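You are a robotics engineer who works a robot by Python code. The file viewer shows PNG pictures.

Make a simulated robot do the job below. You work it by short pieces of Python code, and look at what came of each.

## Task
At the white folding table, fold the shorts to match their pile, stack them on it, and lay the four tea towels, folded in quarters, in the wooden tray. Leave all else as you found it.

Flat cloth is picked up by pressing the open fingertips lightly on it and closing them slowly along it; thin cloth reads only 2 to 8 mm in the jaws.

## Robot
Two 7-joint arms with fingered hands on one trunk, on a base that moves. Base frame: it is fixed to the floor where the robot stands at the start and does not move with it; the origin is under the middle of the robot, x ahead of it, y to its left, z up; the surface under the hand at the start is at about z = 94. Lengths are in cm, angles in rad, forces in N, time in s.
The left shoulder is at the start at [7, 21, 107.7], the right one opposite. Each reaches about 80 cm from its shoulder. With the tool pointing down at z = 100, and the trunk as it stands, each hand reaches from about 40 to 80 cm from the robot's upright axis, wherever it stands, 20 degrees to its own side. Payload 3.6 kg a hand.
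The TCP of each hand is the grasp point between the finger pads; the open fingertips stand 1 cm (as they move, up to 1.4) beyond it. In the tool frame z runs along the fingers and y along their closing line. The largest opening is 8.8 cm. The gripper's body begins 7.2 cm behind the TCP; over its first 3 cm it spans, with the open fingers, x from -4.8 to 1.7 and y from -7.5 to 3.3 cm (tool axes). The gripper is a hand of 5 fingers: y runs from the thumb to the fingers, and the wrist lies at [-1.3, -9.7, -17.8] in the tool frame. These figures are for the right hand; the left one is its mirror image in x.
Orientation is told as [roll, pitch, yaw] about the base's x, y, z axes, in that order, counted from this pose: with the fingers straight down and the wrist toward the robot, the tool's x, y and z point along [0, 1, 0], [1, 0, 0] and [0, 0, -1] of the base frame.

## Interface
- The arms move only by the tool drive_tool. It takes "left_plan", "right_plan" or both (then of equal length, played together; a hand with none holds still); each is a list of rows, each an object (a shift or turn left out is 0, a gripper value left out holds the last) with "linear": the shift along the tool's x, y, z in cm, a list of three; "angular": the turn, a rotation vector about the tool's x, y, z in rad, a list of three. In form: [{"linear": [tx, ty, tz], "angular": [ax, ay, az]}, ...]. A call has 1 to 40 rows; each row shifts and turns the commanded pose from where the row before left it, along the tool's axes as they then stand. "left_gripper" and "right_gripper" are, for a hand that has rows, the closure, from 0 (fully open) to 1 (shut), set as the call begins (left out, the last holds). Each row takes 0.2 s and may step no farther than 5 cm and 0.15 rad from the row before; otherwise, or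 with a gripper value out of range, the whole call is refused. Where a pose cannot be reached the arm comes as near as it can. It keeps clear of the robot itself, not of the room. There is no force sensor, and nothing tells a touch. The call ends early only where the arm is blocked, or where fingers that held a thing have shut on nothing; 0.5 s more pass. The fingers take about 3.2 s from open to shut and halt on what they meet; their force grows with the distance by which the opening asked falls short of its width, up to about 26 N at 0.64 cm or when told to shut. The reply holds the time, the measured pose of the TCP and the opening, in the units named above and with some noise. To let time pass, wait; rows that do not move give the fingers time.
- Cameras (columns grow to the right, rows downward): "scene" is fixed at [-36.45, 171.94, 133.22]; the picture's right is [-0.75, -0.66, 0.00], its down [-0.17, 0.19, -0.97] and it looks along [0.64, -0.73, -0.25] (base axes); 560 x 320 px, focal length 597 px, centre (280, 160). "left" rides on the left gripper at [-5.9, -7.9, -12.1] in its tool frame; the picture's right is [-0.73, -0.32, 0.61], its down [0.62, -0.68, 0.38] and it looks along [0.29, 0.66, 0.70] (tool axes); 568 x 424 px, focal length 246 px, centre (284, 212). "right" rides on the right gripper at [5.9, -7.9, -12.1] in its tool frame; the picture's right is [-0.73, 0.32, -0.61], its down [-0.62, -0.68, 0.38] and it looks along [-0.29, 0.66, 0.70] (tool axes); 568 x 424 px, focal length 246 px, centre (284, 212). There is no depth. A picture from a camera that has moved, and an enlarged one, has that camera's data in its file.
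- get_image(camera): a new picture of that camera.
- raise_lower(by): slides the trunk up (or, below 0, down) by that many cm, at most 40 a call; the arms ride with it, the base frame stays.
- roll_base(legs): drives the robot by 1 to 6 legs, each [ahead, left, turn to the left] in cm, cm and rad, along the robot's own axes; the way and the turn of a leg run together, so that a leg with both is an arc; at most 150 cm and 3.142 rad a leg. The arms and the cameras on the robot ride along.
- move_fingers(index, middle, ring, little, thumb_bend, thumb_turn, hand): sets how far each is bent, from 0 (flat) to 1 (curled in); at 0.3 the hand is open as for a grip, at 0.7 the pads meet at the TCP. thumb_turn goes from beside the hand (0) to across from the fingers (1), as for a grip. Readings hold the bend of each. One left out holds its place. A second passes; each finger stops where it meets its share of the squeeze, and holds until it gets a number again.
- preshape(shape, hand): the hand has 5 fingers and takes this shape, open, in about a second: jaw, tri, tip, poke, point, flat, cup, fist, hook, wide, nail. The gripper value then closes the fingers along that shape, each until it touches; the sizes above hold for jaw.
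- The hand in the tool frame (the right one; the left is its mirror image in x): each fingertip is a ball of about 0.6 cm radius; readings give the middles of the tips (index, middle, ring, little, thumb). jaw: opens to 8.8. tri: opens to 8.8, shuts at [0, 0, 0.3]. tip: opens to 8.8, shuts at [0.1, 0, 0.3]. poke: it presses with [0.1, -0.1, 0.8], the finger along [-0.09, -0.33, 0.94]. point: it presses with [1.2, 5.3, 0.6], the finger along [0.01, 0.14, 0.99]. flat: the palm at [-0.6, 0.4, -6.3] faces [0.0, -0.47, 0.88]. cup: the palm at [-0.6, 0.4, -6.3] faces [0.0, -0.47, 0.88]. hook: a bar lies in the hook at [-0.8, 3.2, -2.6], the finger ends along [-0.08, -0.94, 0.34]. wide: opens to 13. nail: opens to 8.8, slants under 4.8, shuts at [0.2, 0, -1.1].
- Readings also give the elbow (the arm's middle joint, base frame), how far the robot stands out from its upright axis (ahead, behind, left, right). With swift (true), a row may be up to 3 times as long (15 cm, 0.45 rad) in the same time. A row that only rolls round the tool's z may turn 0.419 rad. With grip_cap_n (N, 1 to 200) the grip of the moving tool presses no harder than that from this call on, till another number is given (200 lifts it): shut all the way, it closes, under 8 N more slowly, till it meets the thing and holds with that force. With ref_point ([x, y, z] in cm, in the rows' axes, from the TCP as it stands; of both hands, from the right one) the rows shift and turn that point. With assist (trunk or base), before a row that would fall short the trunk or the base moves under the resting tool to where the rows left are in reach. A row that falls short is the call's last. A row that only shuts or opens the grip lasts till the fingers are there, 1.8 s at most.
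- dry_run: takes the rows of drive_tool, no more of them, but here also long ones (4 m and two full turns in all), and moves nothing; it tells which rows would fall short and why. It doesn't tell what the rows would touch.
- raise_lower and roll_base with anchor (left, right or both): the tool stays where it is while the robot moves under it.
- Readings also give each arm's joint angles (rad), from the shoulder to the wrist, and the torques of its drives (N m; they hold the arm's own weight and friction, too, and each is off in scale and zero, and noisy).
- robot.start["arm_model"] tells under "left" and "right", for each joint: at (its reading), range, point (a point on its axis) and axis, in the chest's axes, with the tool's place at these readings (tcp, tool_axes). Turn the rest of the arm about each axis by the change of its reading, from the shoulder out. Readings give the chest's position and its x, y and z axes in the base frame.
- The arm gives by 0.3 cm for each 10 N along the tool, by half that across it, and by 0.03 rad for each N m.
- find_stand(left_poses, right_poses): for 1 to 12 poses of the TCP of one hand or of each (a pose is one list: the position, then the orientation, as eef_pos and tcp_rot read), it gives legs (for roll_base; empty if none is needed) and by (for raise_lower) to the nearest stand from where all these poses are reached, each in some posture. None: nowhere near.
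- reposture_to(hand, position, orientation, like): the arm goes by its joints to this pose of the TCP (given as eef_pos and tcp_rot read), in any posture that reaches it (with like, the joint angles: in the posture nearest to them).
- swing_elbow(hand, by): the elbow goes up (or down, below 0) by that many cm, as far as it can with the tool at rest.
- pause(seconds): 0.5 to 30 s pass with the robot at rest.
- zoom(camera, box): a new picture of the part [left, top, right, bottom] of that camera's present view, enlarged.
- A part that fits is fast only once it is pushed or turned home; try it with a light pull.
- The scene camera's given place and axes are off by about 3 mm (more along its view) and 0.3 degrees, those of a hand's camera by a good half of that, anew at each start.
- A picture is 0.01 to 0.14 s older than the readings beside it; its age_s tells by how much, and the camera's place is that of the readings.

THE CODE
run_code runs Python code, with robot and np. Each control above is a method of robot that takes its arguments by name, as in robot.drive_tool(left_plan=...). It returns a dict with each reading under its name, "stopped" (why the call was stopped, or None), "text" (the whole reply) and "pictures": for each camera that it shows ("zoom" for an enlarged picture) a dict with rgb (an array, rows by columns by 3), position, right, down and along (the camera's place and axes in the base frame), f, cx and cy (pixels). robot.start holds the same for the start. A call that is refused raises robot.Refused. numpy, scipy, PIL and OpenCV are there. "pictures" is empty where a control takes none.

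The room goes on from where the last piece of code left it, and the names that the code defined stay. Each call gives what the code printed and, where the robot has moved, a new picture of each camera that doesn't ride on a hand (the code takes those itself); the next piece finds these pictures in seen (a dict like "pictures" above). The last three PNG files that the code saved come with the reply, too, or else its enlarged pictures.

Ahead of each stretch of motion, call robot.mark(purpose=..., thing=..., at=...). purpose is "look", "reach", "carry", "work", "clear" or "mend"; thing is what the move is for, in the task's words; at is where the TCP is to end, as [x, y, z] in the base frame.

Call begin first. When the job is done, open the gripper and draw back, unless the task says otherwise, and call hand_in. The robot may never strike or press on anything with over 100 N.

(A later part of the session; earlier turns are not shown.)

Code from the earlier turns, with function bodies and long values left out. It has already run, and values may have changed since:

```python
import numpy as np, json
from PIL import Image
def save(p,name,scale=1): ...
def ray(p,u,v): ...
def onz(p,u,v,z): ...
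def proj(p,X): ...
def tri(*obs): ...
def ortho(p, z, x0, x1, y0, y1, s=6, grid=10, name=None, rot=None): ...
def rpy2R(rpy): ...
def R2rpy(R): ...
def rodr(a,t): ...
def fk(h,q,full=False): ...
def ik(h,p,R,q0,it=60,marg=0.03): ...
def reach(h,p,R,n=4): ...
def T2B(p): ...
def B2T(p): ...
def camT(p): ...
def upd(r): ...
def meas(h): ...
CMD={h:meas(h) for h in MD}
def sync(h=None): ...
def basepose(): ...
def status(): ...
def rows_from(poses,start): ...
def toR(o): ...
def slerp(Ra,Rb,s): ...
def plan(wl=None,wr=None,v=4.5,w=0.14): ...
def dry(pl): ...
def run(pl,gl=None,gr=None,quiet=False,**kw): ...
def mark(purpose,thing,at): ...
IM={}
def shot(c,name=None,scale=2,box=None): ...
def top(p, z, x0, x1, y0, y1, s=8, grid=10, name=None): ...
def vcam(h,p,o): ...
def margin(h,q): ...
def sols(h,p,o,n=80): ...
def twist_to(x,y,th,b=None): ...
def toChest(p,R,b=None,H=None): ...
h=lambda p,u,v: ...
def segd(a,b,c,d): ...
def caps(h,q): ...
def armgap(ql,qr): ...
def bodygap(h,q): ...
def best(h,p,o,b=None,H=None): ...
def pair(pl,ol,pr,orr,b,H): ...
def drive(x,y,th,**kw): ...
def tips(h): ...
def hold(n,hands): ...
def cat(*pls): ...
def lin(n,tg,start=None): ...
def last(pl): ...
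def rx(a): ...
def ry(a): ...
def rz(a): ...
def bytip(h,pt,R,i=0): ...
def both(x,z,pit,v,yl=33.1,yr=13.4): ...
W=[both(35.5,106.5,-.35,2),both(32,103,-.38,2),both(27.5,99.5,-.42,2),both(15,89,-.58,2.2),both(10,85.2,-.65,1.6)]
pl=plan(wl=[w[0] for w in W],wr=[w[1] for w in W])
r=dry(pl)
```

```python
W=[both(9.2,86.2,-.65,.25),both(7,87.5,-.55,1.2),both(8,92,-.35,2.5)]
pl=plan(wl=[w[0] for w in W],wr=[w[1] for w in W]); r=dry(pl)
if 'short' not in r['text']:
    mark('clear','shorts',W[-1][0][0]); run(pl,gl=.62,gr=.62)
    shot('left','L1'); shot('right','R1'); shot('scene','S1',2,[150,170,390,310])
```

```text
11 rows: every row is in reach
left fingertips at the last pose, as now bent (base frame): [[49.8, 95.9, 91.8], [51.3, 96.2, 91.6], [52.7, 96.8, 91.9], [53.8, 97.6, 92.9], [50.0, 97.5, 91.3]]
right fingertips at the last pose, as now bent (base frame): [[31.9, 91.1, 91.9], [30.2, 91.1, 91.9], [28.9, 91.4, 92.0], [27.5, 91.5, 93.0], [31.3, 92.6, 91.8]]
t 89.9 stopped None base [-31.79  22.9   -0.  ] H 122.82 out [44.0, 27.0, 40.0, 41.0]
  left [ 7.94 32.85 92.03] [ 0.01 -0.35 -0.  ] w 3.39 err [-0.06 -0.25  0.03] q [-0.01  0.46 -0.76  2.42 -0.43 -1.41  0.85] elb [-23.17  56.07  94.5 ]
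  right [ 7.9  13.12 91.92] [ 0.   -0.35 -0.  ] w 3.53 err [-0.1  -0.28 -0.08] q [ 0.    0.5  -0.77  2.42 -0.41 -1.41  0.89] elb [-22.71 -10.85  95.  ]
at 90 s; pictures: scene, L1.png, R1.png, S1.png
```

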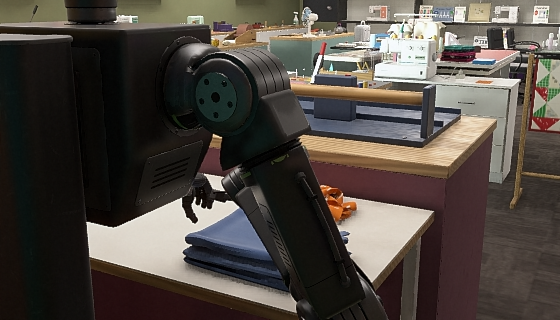

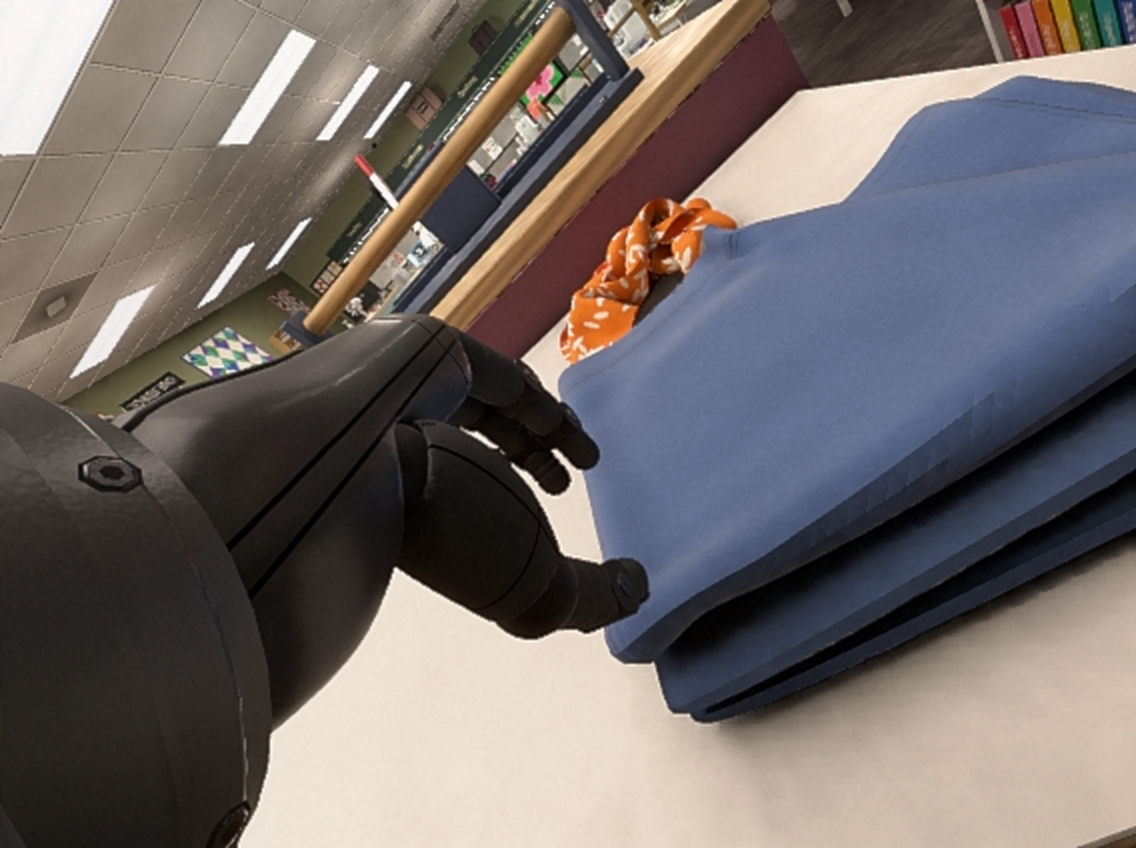

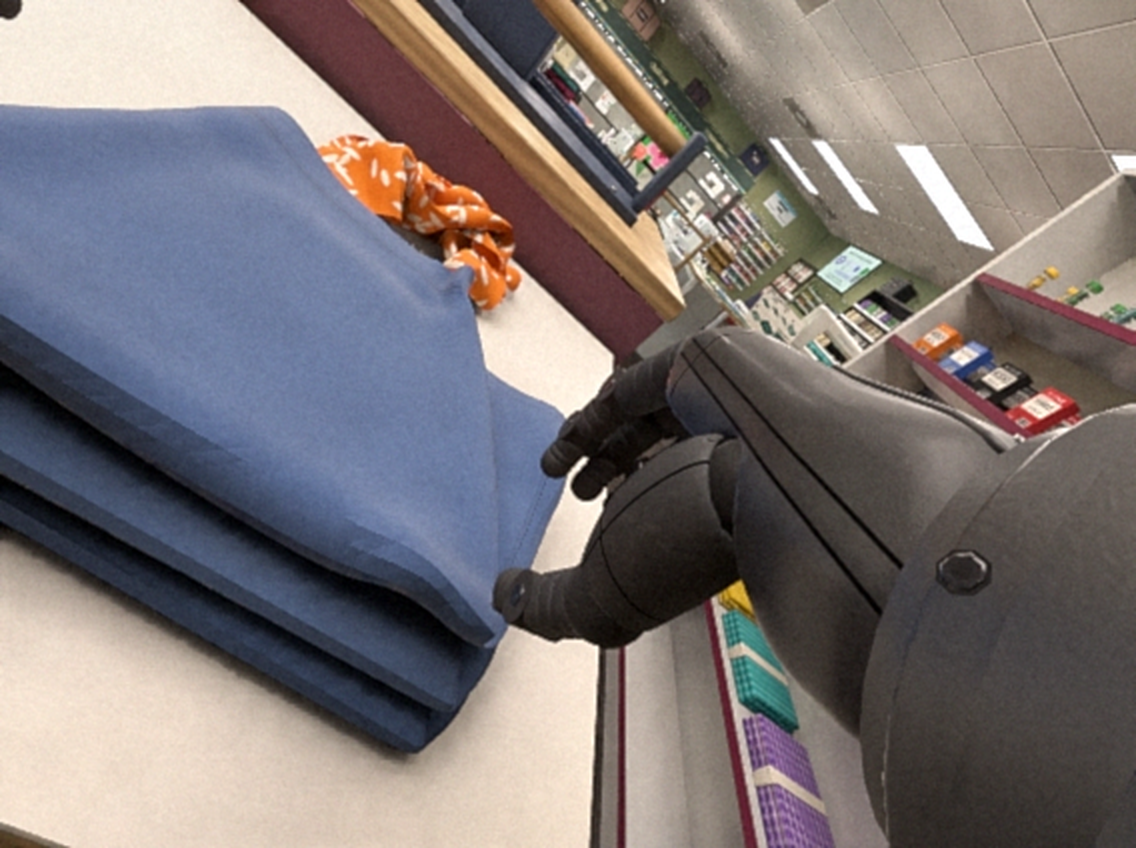

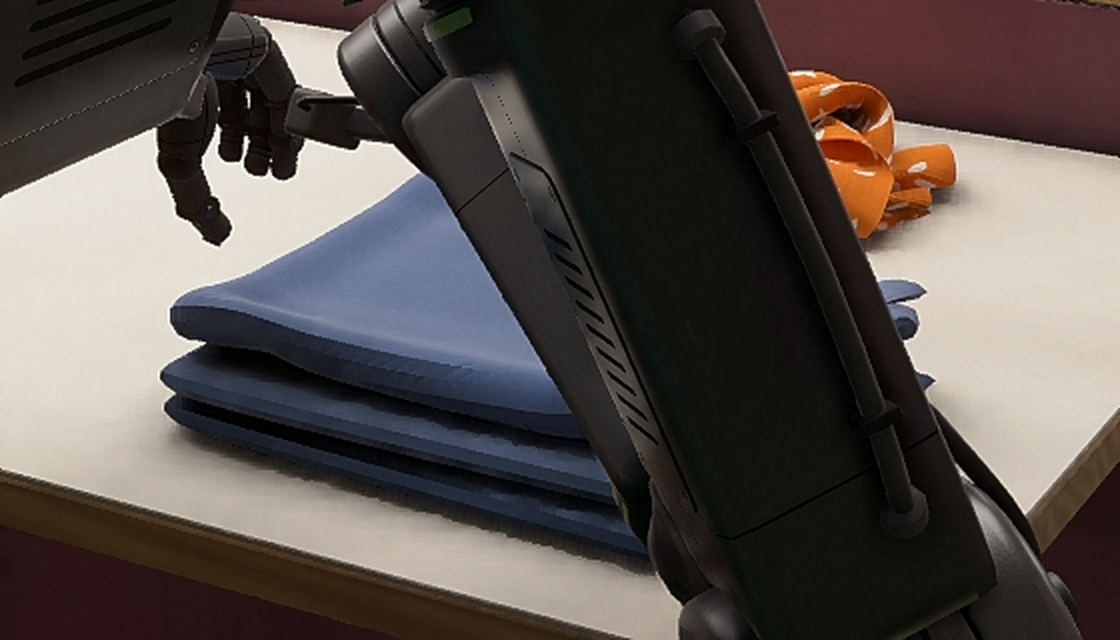

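```python
pl=plan(wl=[([18,38,96],[0,-.2,0]),([30,42,99],[0,0,0])],wr=[([18,10,96],[0,-.2,0]),([28,8,100],[0,0,0.1])]); r=dry(pl)
if 'short' not in r['text']:
    mark('reach','orange tea towel',[30,42,99]); run(pl)
    shot('left','L1'); shot('right','R1')
    a=top(IM['L1'],82,0,66,0,50,s=12); b_=top(IM['R1'],82,0,66,0,50,s=12); Image.fromarray(np.hstack([a,b_])).save('o2.png')
```

```text
6 rows: left hand would fall short: row 3, 4, 5, 6 (row 3: the arm would meet the robot's body; short by 3.3 cm and 0.035 rad; another posture of the arm reaches the last pose; with assist the robot looks for a place from which the rows are in reach)
right hand would fall short: row 3, 4, 5, 6 (row 3: the arm would meet the robot's body; short by 3.1 cm and 0.035 rad; another posture of the arm reaches the last pose; with assist the robot looks for a place from which the rows are in reach)
left fingertips at the last pose, as now bent (base frame): [[63.6, 74.5, 98.8], [65.0, 74.9, 98.8], [66.5, 75.0, 99.1], [67.7, 75.2, 100.1], [63.1, 79.2, 98.9]]
right fingertips at the last pose, as now bent (base frame): [[31.1, 69.7, 99.7], [29.8, 69.2, 99.7], [28.5, 68.7, 99.9], [27.3, 68.2, 101.0], [29.2, 73.9, 99.8]]
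at 90 s; pictures: scene
```

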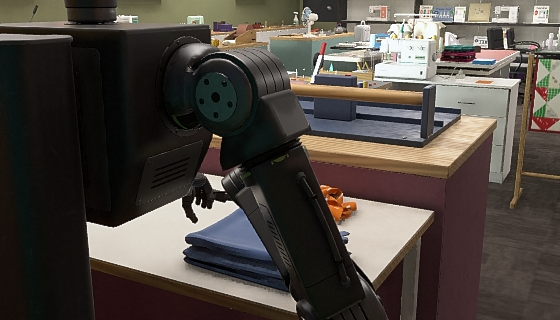

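```python
for (x1,z1,p1,y1),(x2,z2) in [((20,93,-.35,3),(32,98)),((22,92,-.3,2),(32,98)),((24,92,-.35,4),(34,97)),((16,92,-.3,5),(32,98))]:
    pl=plan(wl=[([x1,33+y1,z1],[0,p1,0]),([x2,42,z2],[0,0,0])],wr=[([x1,13-y1,z1],[0,p1,0]),([x2-2,8,z2],[0,0,0.1])],v=3.5); r=dry(pl)
    if 'short' not in r['text']: break
if 'short' not in r['text']:
    mark('reach','orange tea towel',[x2,42,z2]); run(pl)
    shot('left','L1'); shot('right','R1')
    a=top(IM['L1'],82,0,66,0,50,s=12); b_=top(IM['R1'],82,0,66,0,50,s=12); Image.fromarray(np.hstack([a,b_])).save('o2.png')
```

```text
9 rows: every row is in reach
left fingertips at the last pose, as now bent (base frame): [[64.1, 72.6, 97.8], [65.4, 73.0, 97.8], [66.9, 73.1, 98.1], [68.1, 73.3, 99.1], [63.6, 77.3, 97.9]]
right fingertips at the last pose, as now bent (base frame): [[31.6, 67.7, 97.7], [30.3, 67.2, 97.7], [28.9, 66.8, 97.9], [27.7, 66.3, 99.0], [29.7, 72.0, 97.8]]
t 92.5 stopped None base [-31.79  22.9   -0.  ] H 122.82 out [69.0, 27.0, 42.0, 42.0]
  left [31.86 41.73 98.11] [0. 0. 0.] w 3.39 err [-0.14 -0.27  0.11] q [ 0.89  0.51 -0.72  1.53  0.55 -1.41  0.6 ] elb [ -1.96  57.62 107.2 ]
  right [29.92  7.81 97.94] [ 0.  -0.   0.1] w 3.53 err [-0.08 -0.19 -0.06] q [ 0.87  0.5  -0.74  1.61  0.57 -1.41  0.58] elb [ -2.37 -10.95 106.4 ]
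at 93 s; pictures: scene, L1.png, R1.png, o2.png
```

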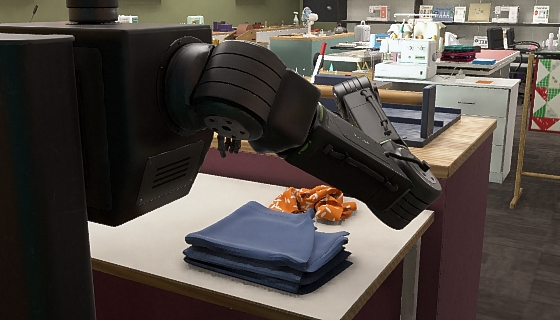

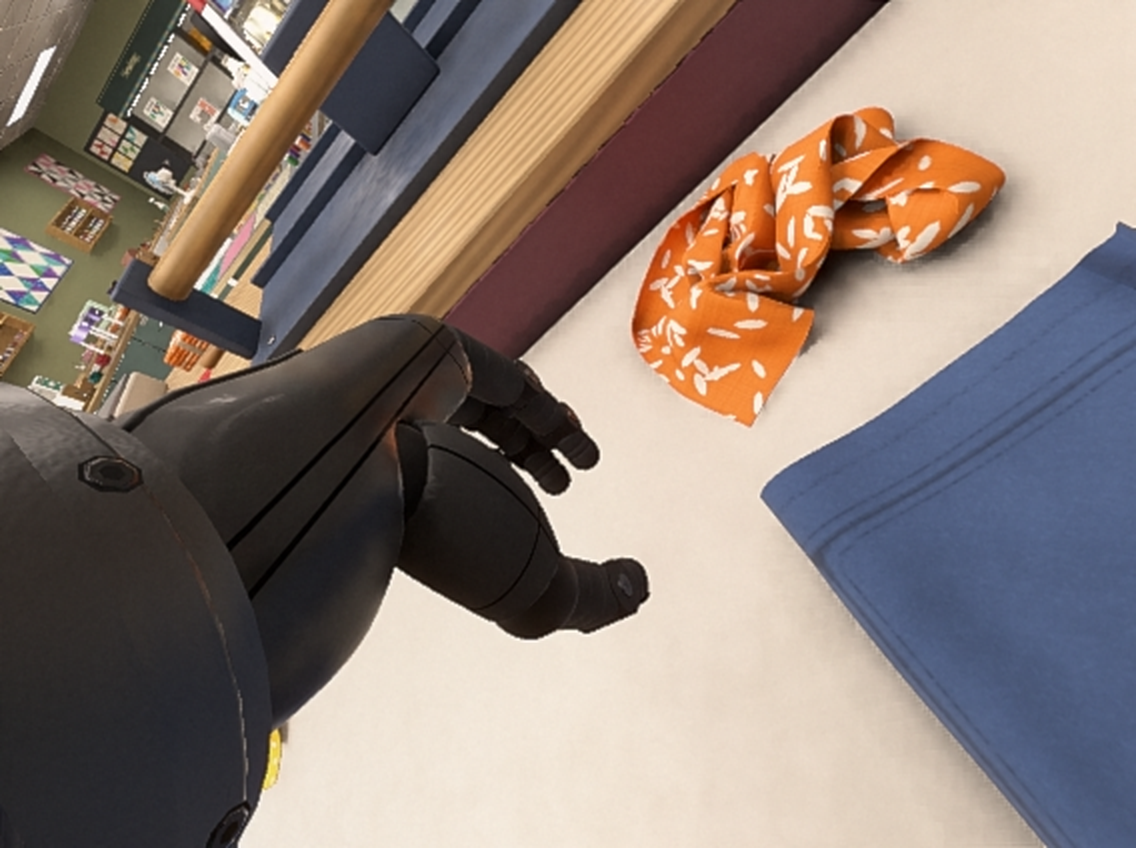

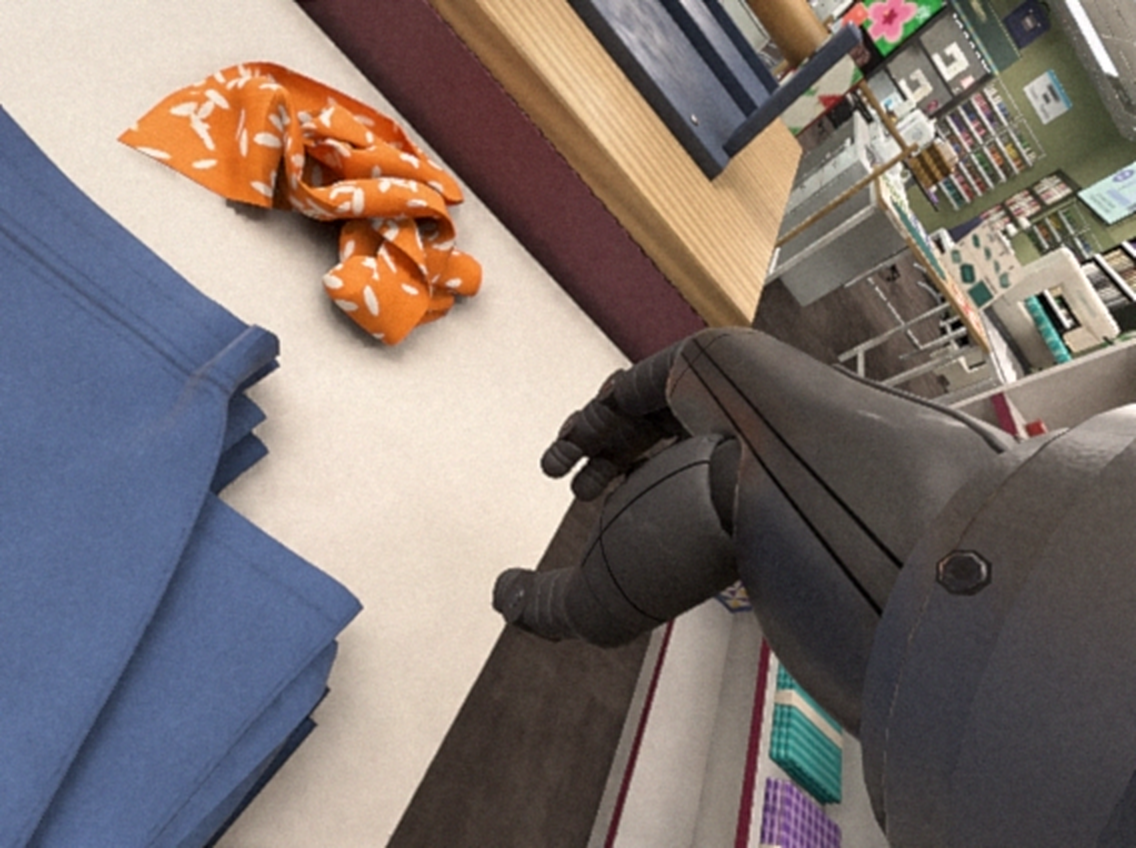

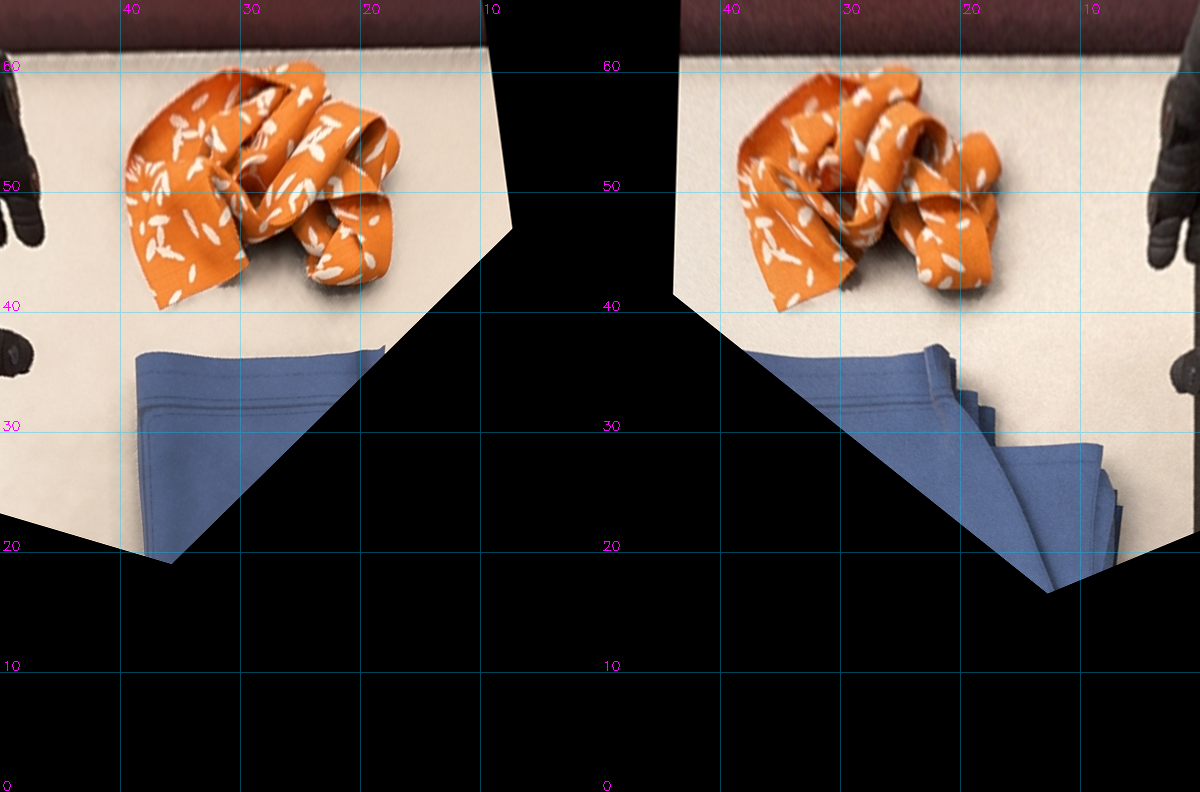

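```python
L1,R1=IM['L1'],IM['R1']
print('corner',tri(h(L1,751,427),h(R1,117,138)),'e2',tri(h(L1,814,311),h(R1,271,206)))
print('shorts waist curl',tri(h(L1,1117,225),h(R1,254,326)))
shot('left','ZL',1.7,[305,40,515,225]); shot('right','ZR',1.7,[50,20,255,180])
```

```text
corner (array([41.24, 36.69, 80.12]), [0.01, 0.01]) e2 (array([44.5 , 29.1 , 81.41]), [0.01, 0.01])
shorts waist curl (array([34.57, 21.23, 86.81]), [0.31, 0.31])
at 93 s; pictures: ZL.png, ZR.png
```

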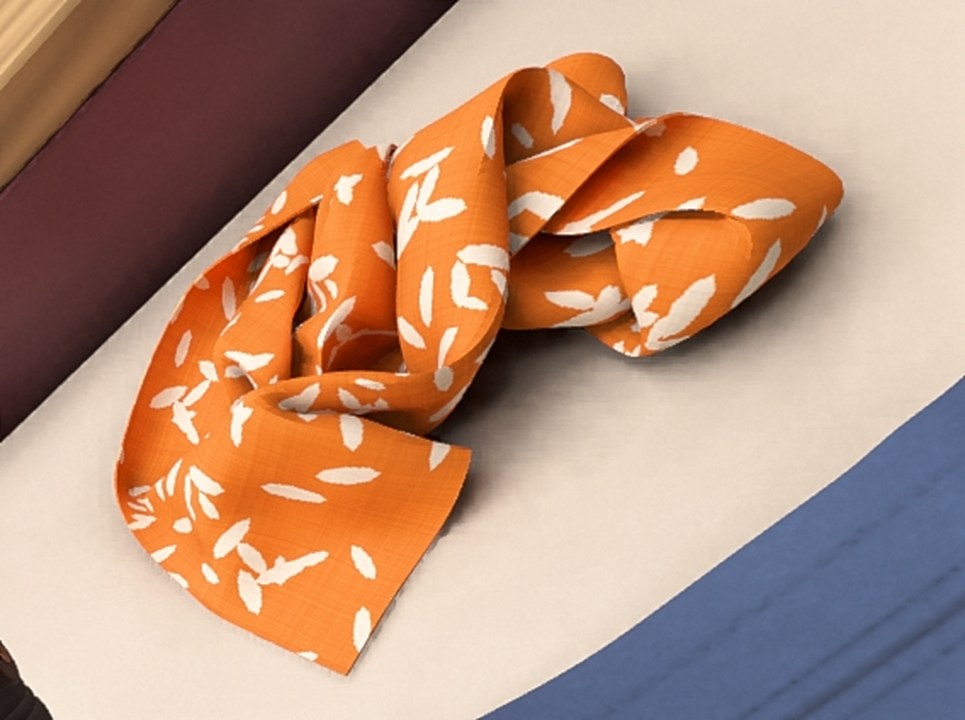

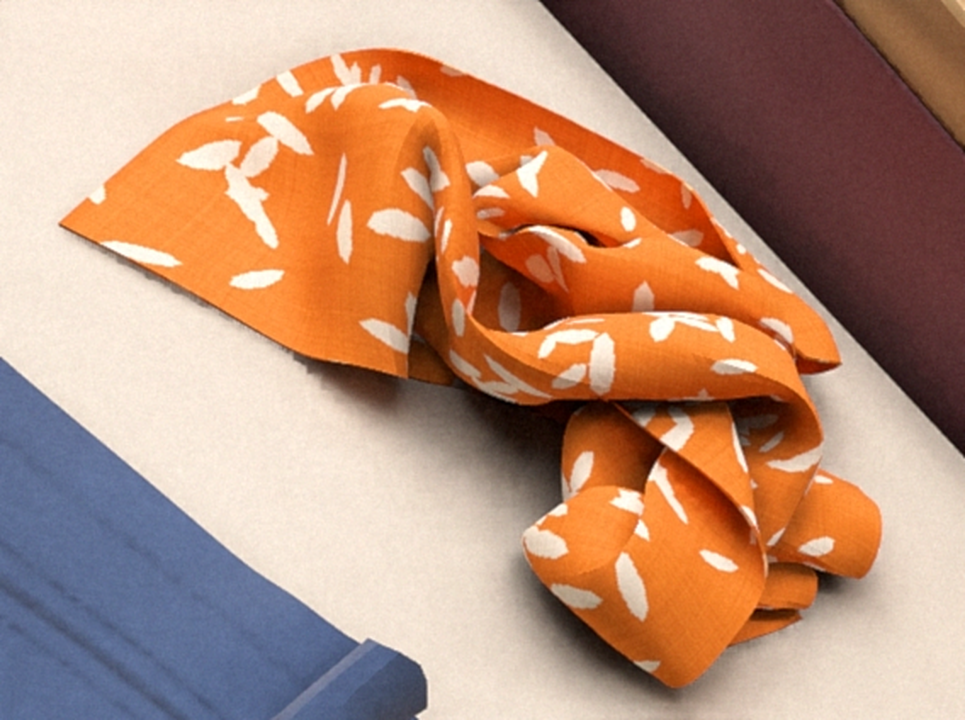

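```python
def dirv(a): return np.array([np.cos(a),np.sin(a),0.])
def swing(hd,by):
    r=upd(robot.swing_elbow(hand=hd,by=by)); print(r['text'][:0],r['stopped']); 
cO=np.array([41.24,36.7,0]); az=-.38; g=cO+1.3*dirv(az)
mark('reach','orange tea towel',g+[0,0,86])
drive(-19,54,-.5)
pl=plan(wl=[(g+[0,0,90],[0,0,az],3),(g+[0,0,85],[0,0,az],2)]); r=dry(pl)
if 'short' not in r['text']:
    run(pl,gl=.66); shot('left','L1')
    top(IM['L1'],80.1,35,55,25,45,s=30,grid=2,name='o2'); print(tips('left'))
```

```text
t 95.0 stopped None base [-18.95  55.08  -0.5 ] H 122.82 out [69.0, 27.0, 42.0, 42.0]
  left [45.83 40.78 98.15] [ 0.   0.  -0.5] w 3.39 err [0. 0. 0.] q [ 0.89  0.51 -0.72  1.53  0.55 -1.41  0.6 ] elb [ 23.84  70.96 107.2 ]
  right [27.89 11.91 97.93] [ 0.01 -0.   -0.4 ] w 3.53 err [0. 0. 0.] q [ 0.87  0.5  -0.74  1.62  0.57 -1.41  0.58] elb [ -9.28  11.01 106.4 ]
7 rows: every row is in reach
left fingertips at the last pose, as now bent (base frame): [[60.1, 61.2, 84.7], [61.5, 61.1, 84.7], [62.8, 60.7, 85.0], [64.1, 60.4, 86.0], [61.3, 65.8, 84.8]]
t 96.8 stopped None base [-18.95  55.11  -0.5 ] H 122.73 out [68.0, 27.0, 38.0, 42.0]
  left [42.52 36.33 84.9 ] [ 0.    0.   -0.38] w 2.73 err [ 0.07  0.11 -0.1 ] q [ 0.81  0.39 -0.96  1.33  0.33 -1.19  0.92] elb [ 21.3   67.73 103.6 ]
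  right [28.   12.01 97.92] [ 0.  -0.  -0.4] w 3.53 err [ 0.11  0.1  -0.01] q [ 0.87  0.5  -0.74  1.62  0.57 -1.42  0.58] elb [ -9.28  11.01 106.4 ]
[[44.16 35.1  84.51]
 [44.81 36.4  84.45]
 [45.42 37.62 84.93]
 [45.98 38.8  85.98]
 [40.53 37.1  84.61]]
at 97 s; pictures: scene, L1.png, o2.png
```

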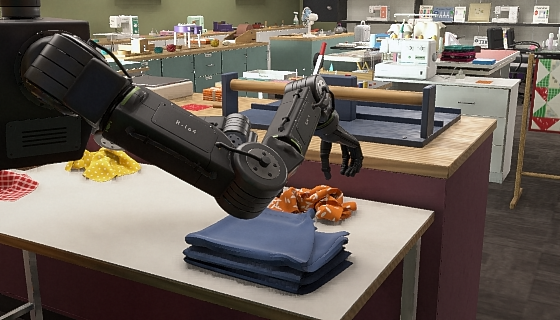

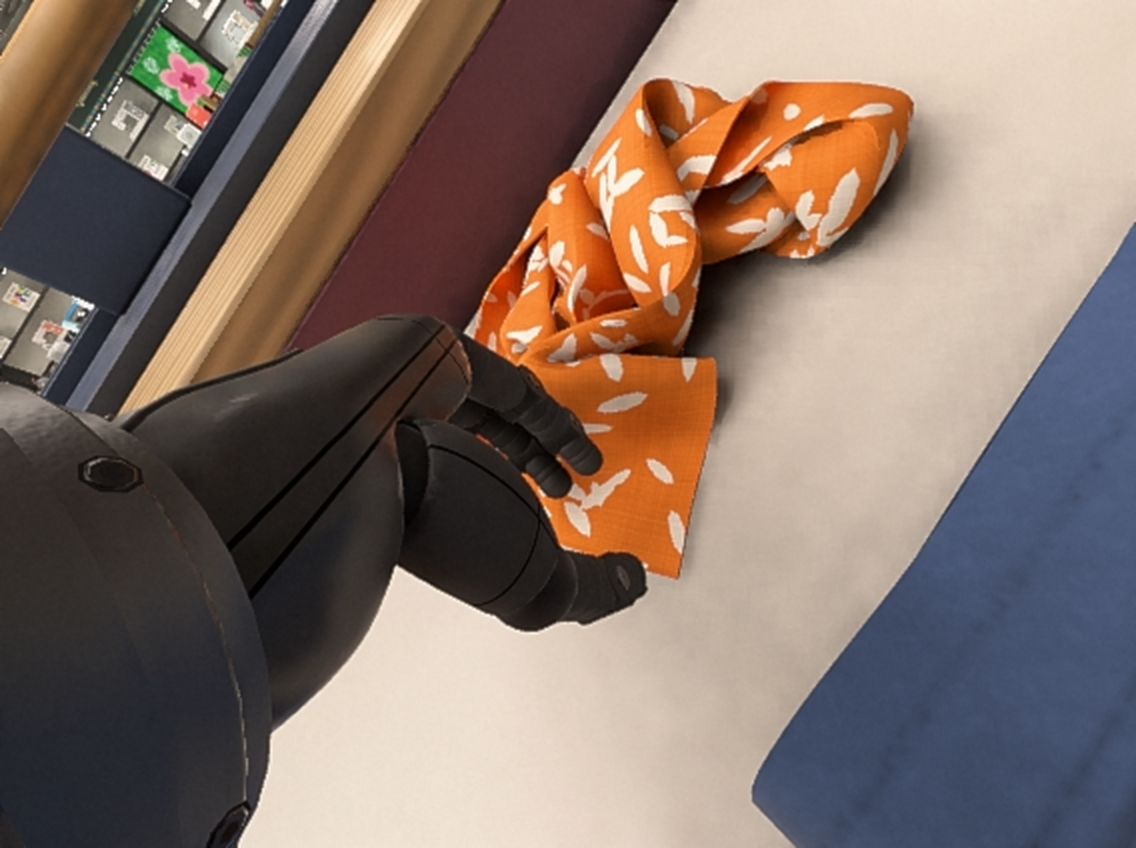

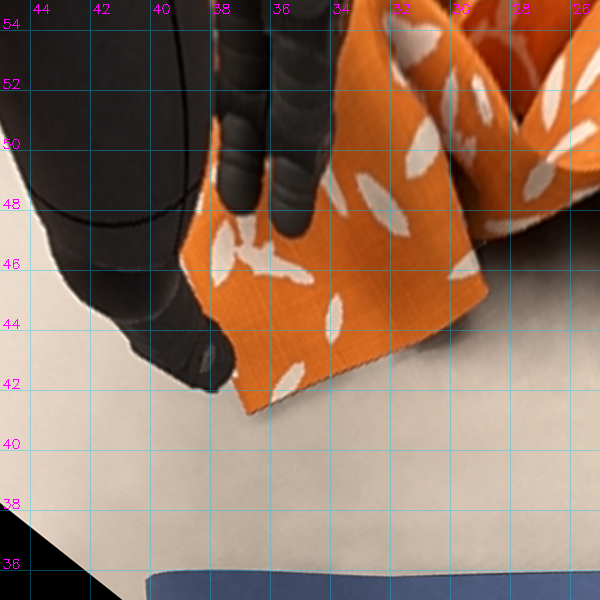

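```python
def pinch(tg,thing,z=80.8,slide=1.0,n=6,inner=1):
    """tg: {hand:(xy, ori)}; touch down and close, the TCP sliding toward the inner tips"""
    W={hd:[([p[0],p[1],z+1.2],o,2.5),([p[0],p[1],z],o,.6)] for hd,(p,o) in tg.items()}
    k=next(iter(tg)); mark('reach',thing,[tg[k][0][0],tg[k][0][1],z])
    if not run(plan(wl=W.get('left'),wr=W.get('right'))): return False
    a=lin(n,{hd:(CMD[hd][0]+CMD[hd][1][:,1]*[1,1,0]*slide*(inner[hd] if isinstance(inner,dict) else inner),None) for hd in tg}); a=cat(a,lin(2,{hd:(None,None) for hd in tg},last(a)))
    mark('work',thing,a[k][-1][0])
    return run(a,gl=1 if 'left' in tg else None,gr=1 if 'right' in tg else None)
pinch({'left':(g,None)},'orange tea towel')
shot('left','L2')
mark('carry','orange tea towel',CMD['left'][0]+[0,0,8]); run(plan(wl=[(CMD['left'][0]+[0,0,2],None,1),(CMD['left'][0]+[2,0,9],None,3)]))
shot('left','L1'); shot('right','R1')
```

```text
t 98.0 stopped None base [-18.95  55.11  -0.5 ] H 122.75 out [68.0, 27.0, 37.0, 42.0]
  left [42.57 36.27 81.11] [-0.   -0.01 -0.38] w 2.76 err [0.12 0.05 0.31] q [ 0.77  0.35 -0.97  1.22  0.28 -1.08  0.93] elb [ 20.31  66.92 102.6 ]
  right [27.93 12.04 97.97] [ 0.  -0.  -0.4] w 3.53 err [0.04 0.12 0.04] q [ 0.87  0.5  -0.74  1.61  0.57 -1.41  0.58] elb [ -9.28  11.01 106.4 ]
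t 100.1 stopped None base [-18.95  55.1   -0.5 ] H 122.73 out [68.0, 27.0, 36.0, 42.0]
  left [43.47 35.76 81.11] [ 0.   -0.   -0.38] w 0.0 err [ 0.1  -0.09  0.31] q [ 0.79  0.32 -0.97  1.16  0.3  -1.05  0.9 ] elb [ 20.51  65.96 103.  ]
  right [27.93 12.   97.95] [ 0.01 -0.   -0.4 ] w 3.53 err [0.04 0.08 0.02] q [ 0.87  0.5  -0.74  1.61  0.57 -1.41  0.57] elb [ -9.18  10.99 106.4 ]
t 101.8 stopped None base [-18.95  55.1   -0.5 ] H 122.77 out [69.0, 27.0, 38.0, 42.0]
  left [45.5  35.92 89.72] [ 0.    0.   -0.38] w 0.0 err [ 0.13  0.08 -0.08] q [ 0.91  0.38 -0.93  1.28  0.42 -1.23  0.83] elb [ 22.91  66.66 106.1 ]
  right [28.   12.01 97.92] [ 0.  -0.  -0.4] w 3.53 err [ 0.11  0.1  -0.01] q [ 0.87  0.5  -0.74  1.62  0.57 -1.41  0.58] elb [ -9.28  11.01 106.4 ]
at 102 s; pictures: scene, L2.png, L1.png, R1.png
```

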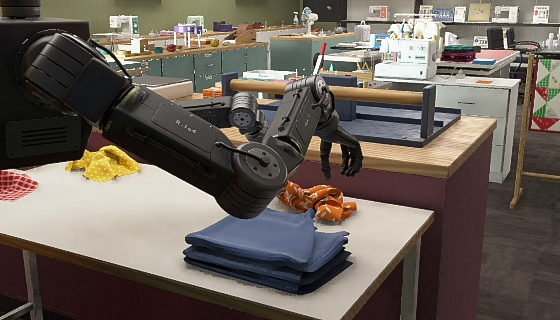

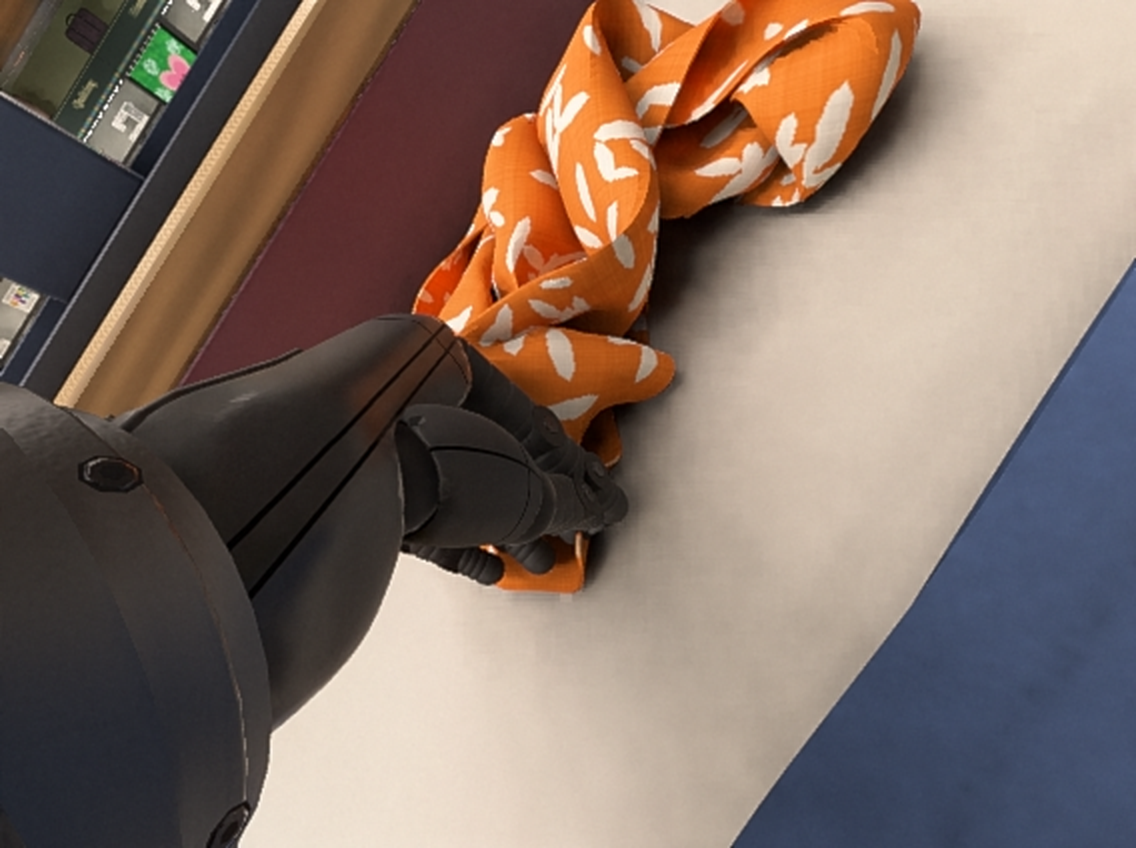

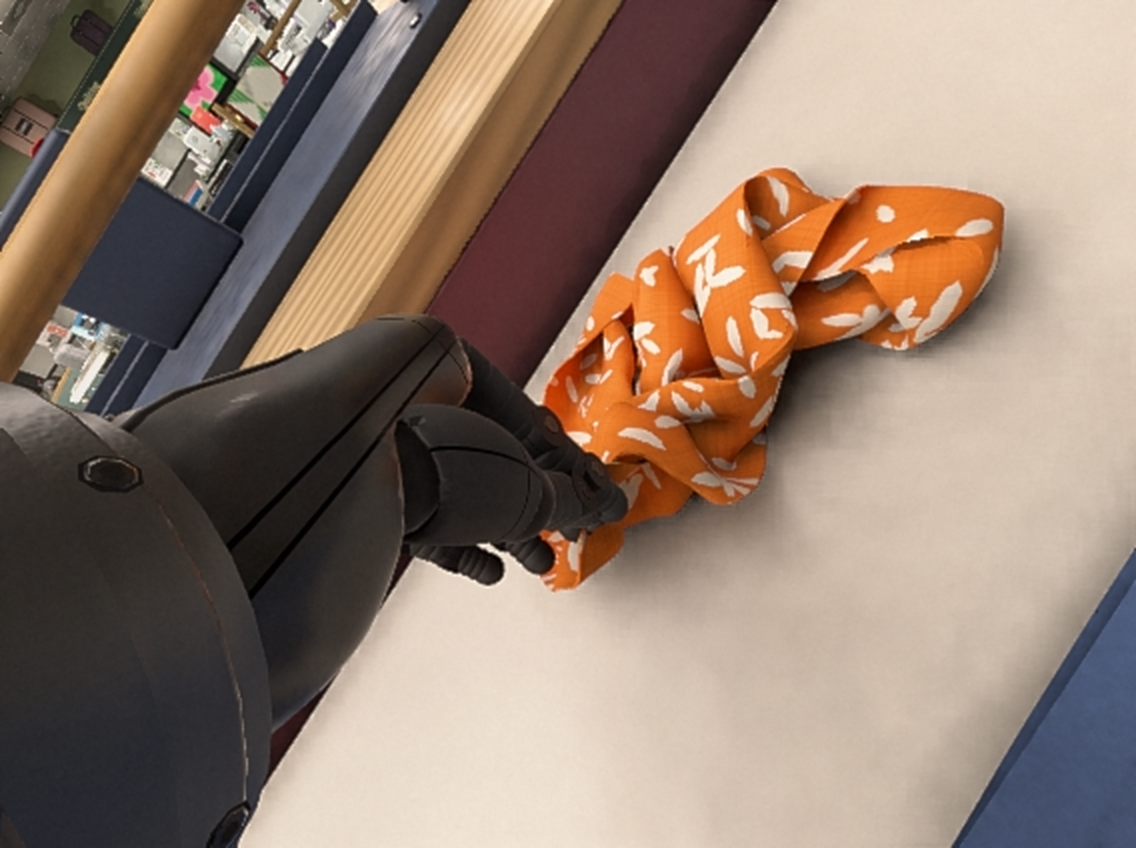

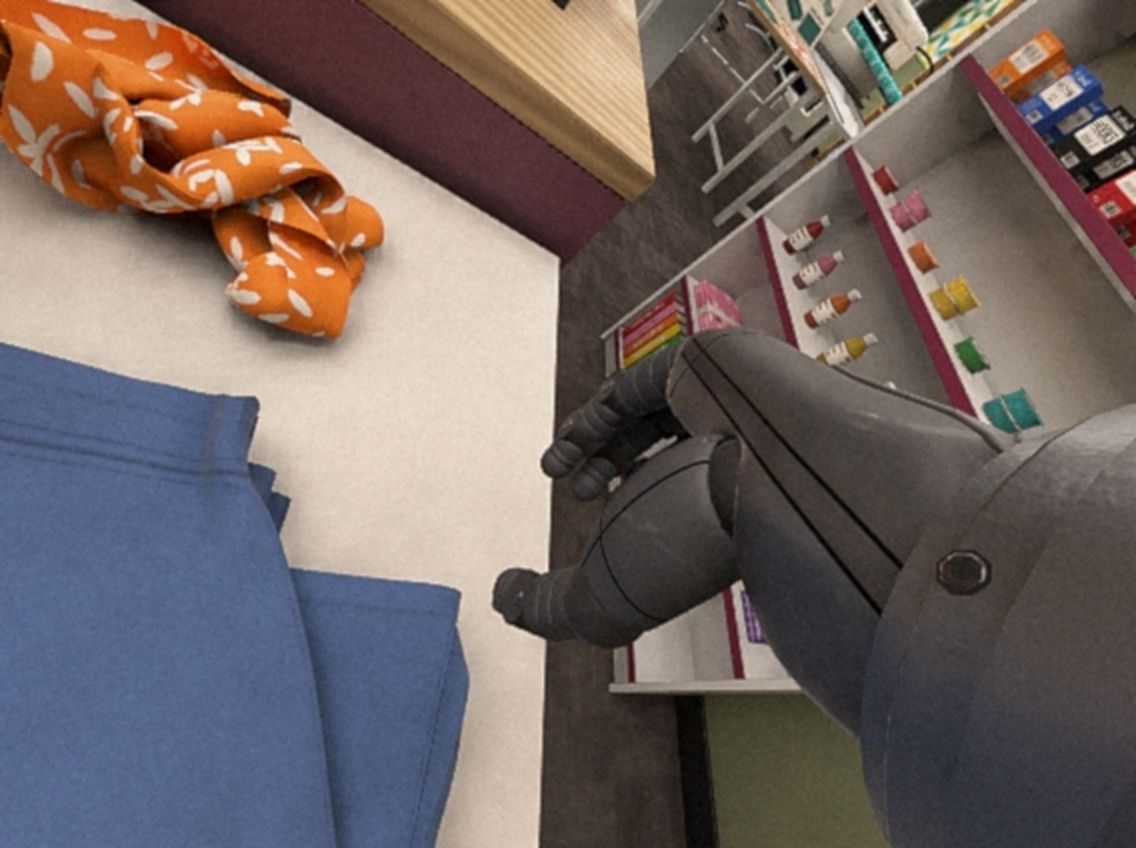

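```python
def rel(p,o=None,b=None):
    b=basepose() if b is None else np.array(b,float); Rb=rz(b[2]); q=Rb@np.array([p[0],p[1],0.])+[b[0],b[1],p[2]]
    return (q,Rb@toR(o)) if o is not None else q
def unrel(p,b=None):
    b=basepose() if b is None else b; return rz(b[2]).T@(np.array(p,float)-[b[0],b[1],0])
print(unrel(CMD['left'][0]),unrel(CMD['right'][0]))
RRs=rx(1.1)@rpy2R([0,0,0])
wl=[rel([68,14,108],[0,-.3,0])+(3.5,),rel([63,14,130],[0,-.65,-.1])+(3.5,)]
wr=[rel([56,-18,99],rx(.5)@rpy2R([0,0,0])),rel([50,-18,97],RRs)]
pl=plan(wl=wl,wr=wr); r=dry(pl)
if 'short' not in r['text']:
    mark('carry','orange tea towel',wl[-1][0]); run(pl)
    shot('right','R1')
```

```text
[65.67 14.02 89.8 ] [ 61.83 -15.37  97.93]
13 rows: every row is in reach
left fingertips at the last pose, as now bent (base frame): [[61.4, 63.1, 129.7], [62.7, 62.2, 129.7], [64.3, 62.2, 129.9], [65.6, 62.2, 130.7], [61.9, 62.7, 130.1]]
right fingertips at the last pose, as now bent (base frame): [[34.7, 82.4, 97.3], [34.1, 82.4, 96.1], [33.3, 82.7, 94.9], [31.8, 83.0, 94.3], [35.7, 86.9, 96.9]]
t 107.0 stopped None base [-18.95  55.11  -0.5 ] H 122.91 out [65.0, 27.0, 47.0, 52.0]
  left [ 43.15  37.23 129.98] [-0.   -0.65 -0.6 ] w 0.0 err [ 0.12  0.12 -0.02] q [ 1.55  0.71 -1.03  1.85  0.64 -1.29  0.92] elb [ 27.83  74.29 123.9 ]
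  right [16.31 15.4  96.99] [ 1.1 -0.  -0.5] w 3.53 err [ 0.06  0.11 -0.01] q [ 0.14  0.91 -0.33  1.87  1.66 -0.6   0.45] elb [-29.27   9.91 104.  ]
at 107 s; pictures: scene, R1.png
```

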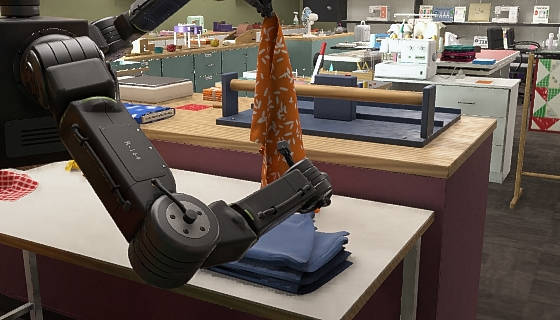

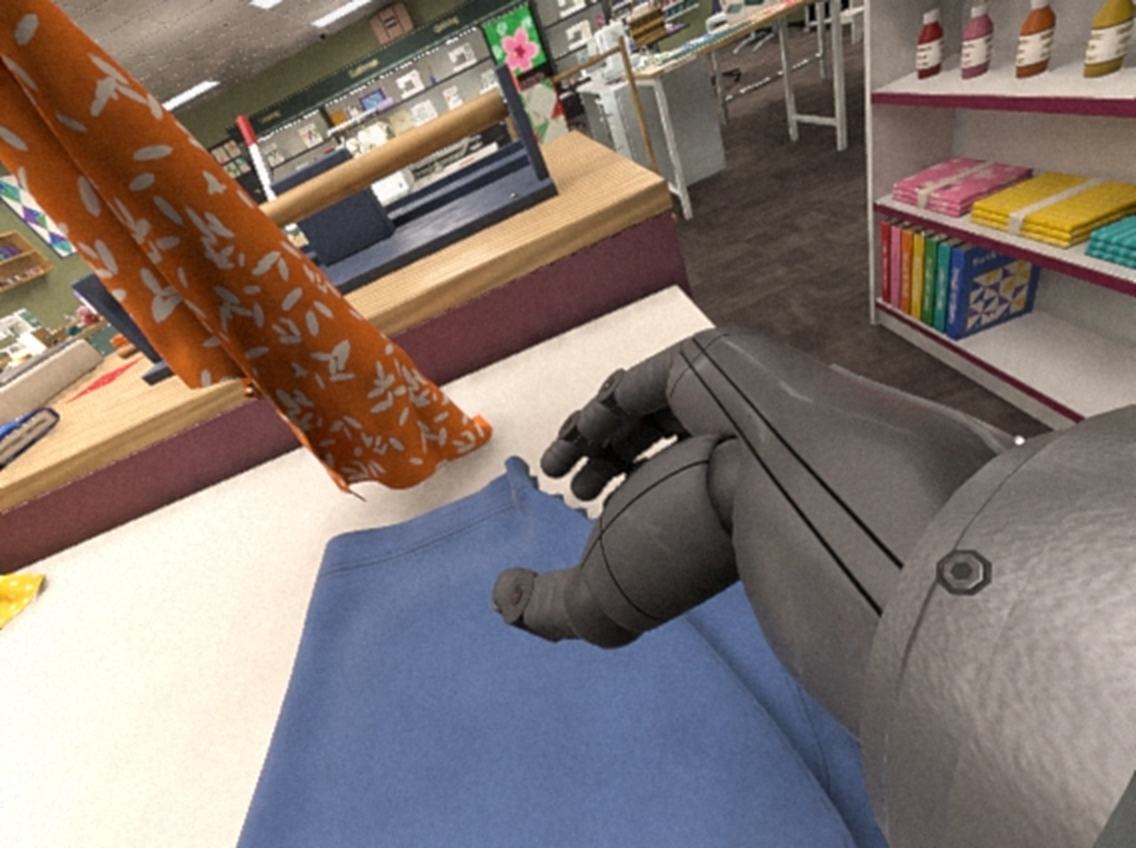

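```python
mark('carry','orange tea towel',[33,78,140])
upd(robot.raise_lower(by=10)); sync()
drive(-30,64,0)
shot('right','R1'); shot('left','L1'); shot('scene','S1',2.5,[20,0,260,220])
```

```text
t 111.9 stopped None base [-29.48  64.38  -0.  ] H 132.79 out [65.0, 27.0, 47.0, 53.0]
  left [ 33.68  77.89 139.92] [-0.   -0.65 -0.1 ] w 0.0 err [0. 0. 0.] q [ 1.55  0.71 -1.03  1.85  0.64 -1.29  0.92] elb [  2.35 103.13 133.8 ]
  right [ 20.59  45.79 107.02] [ 1.1 -0.  -0. ] w 3.53 err [0. 0. 0.] q [ 0.15  0.92 -0.34  1.87  1.67 -0.59  0.45] elb [-16.87  18.99 114.1 ]
at 113 s; pictures: scene, R1.png, L1.png, S1.png
```

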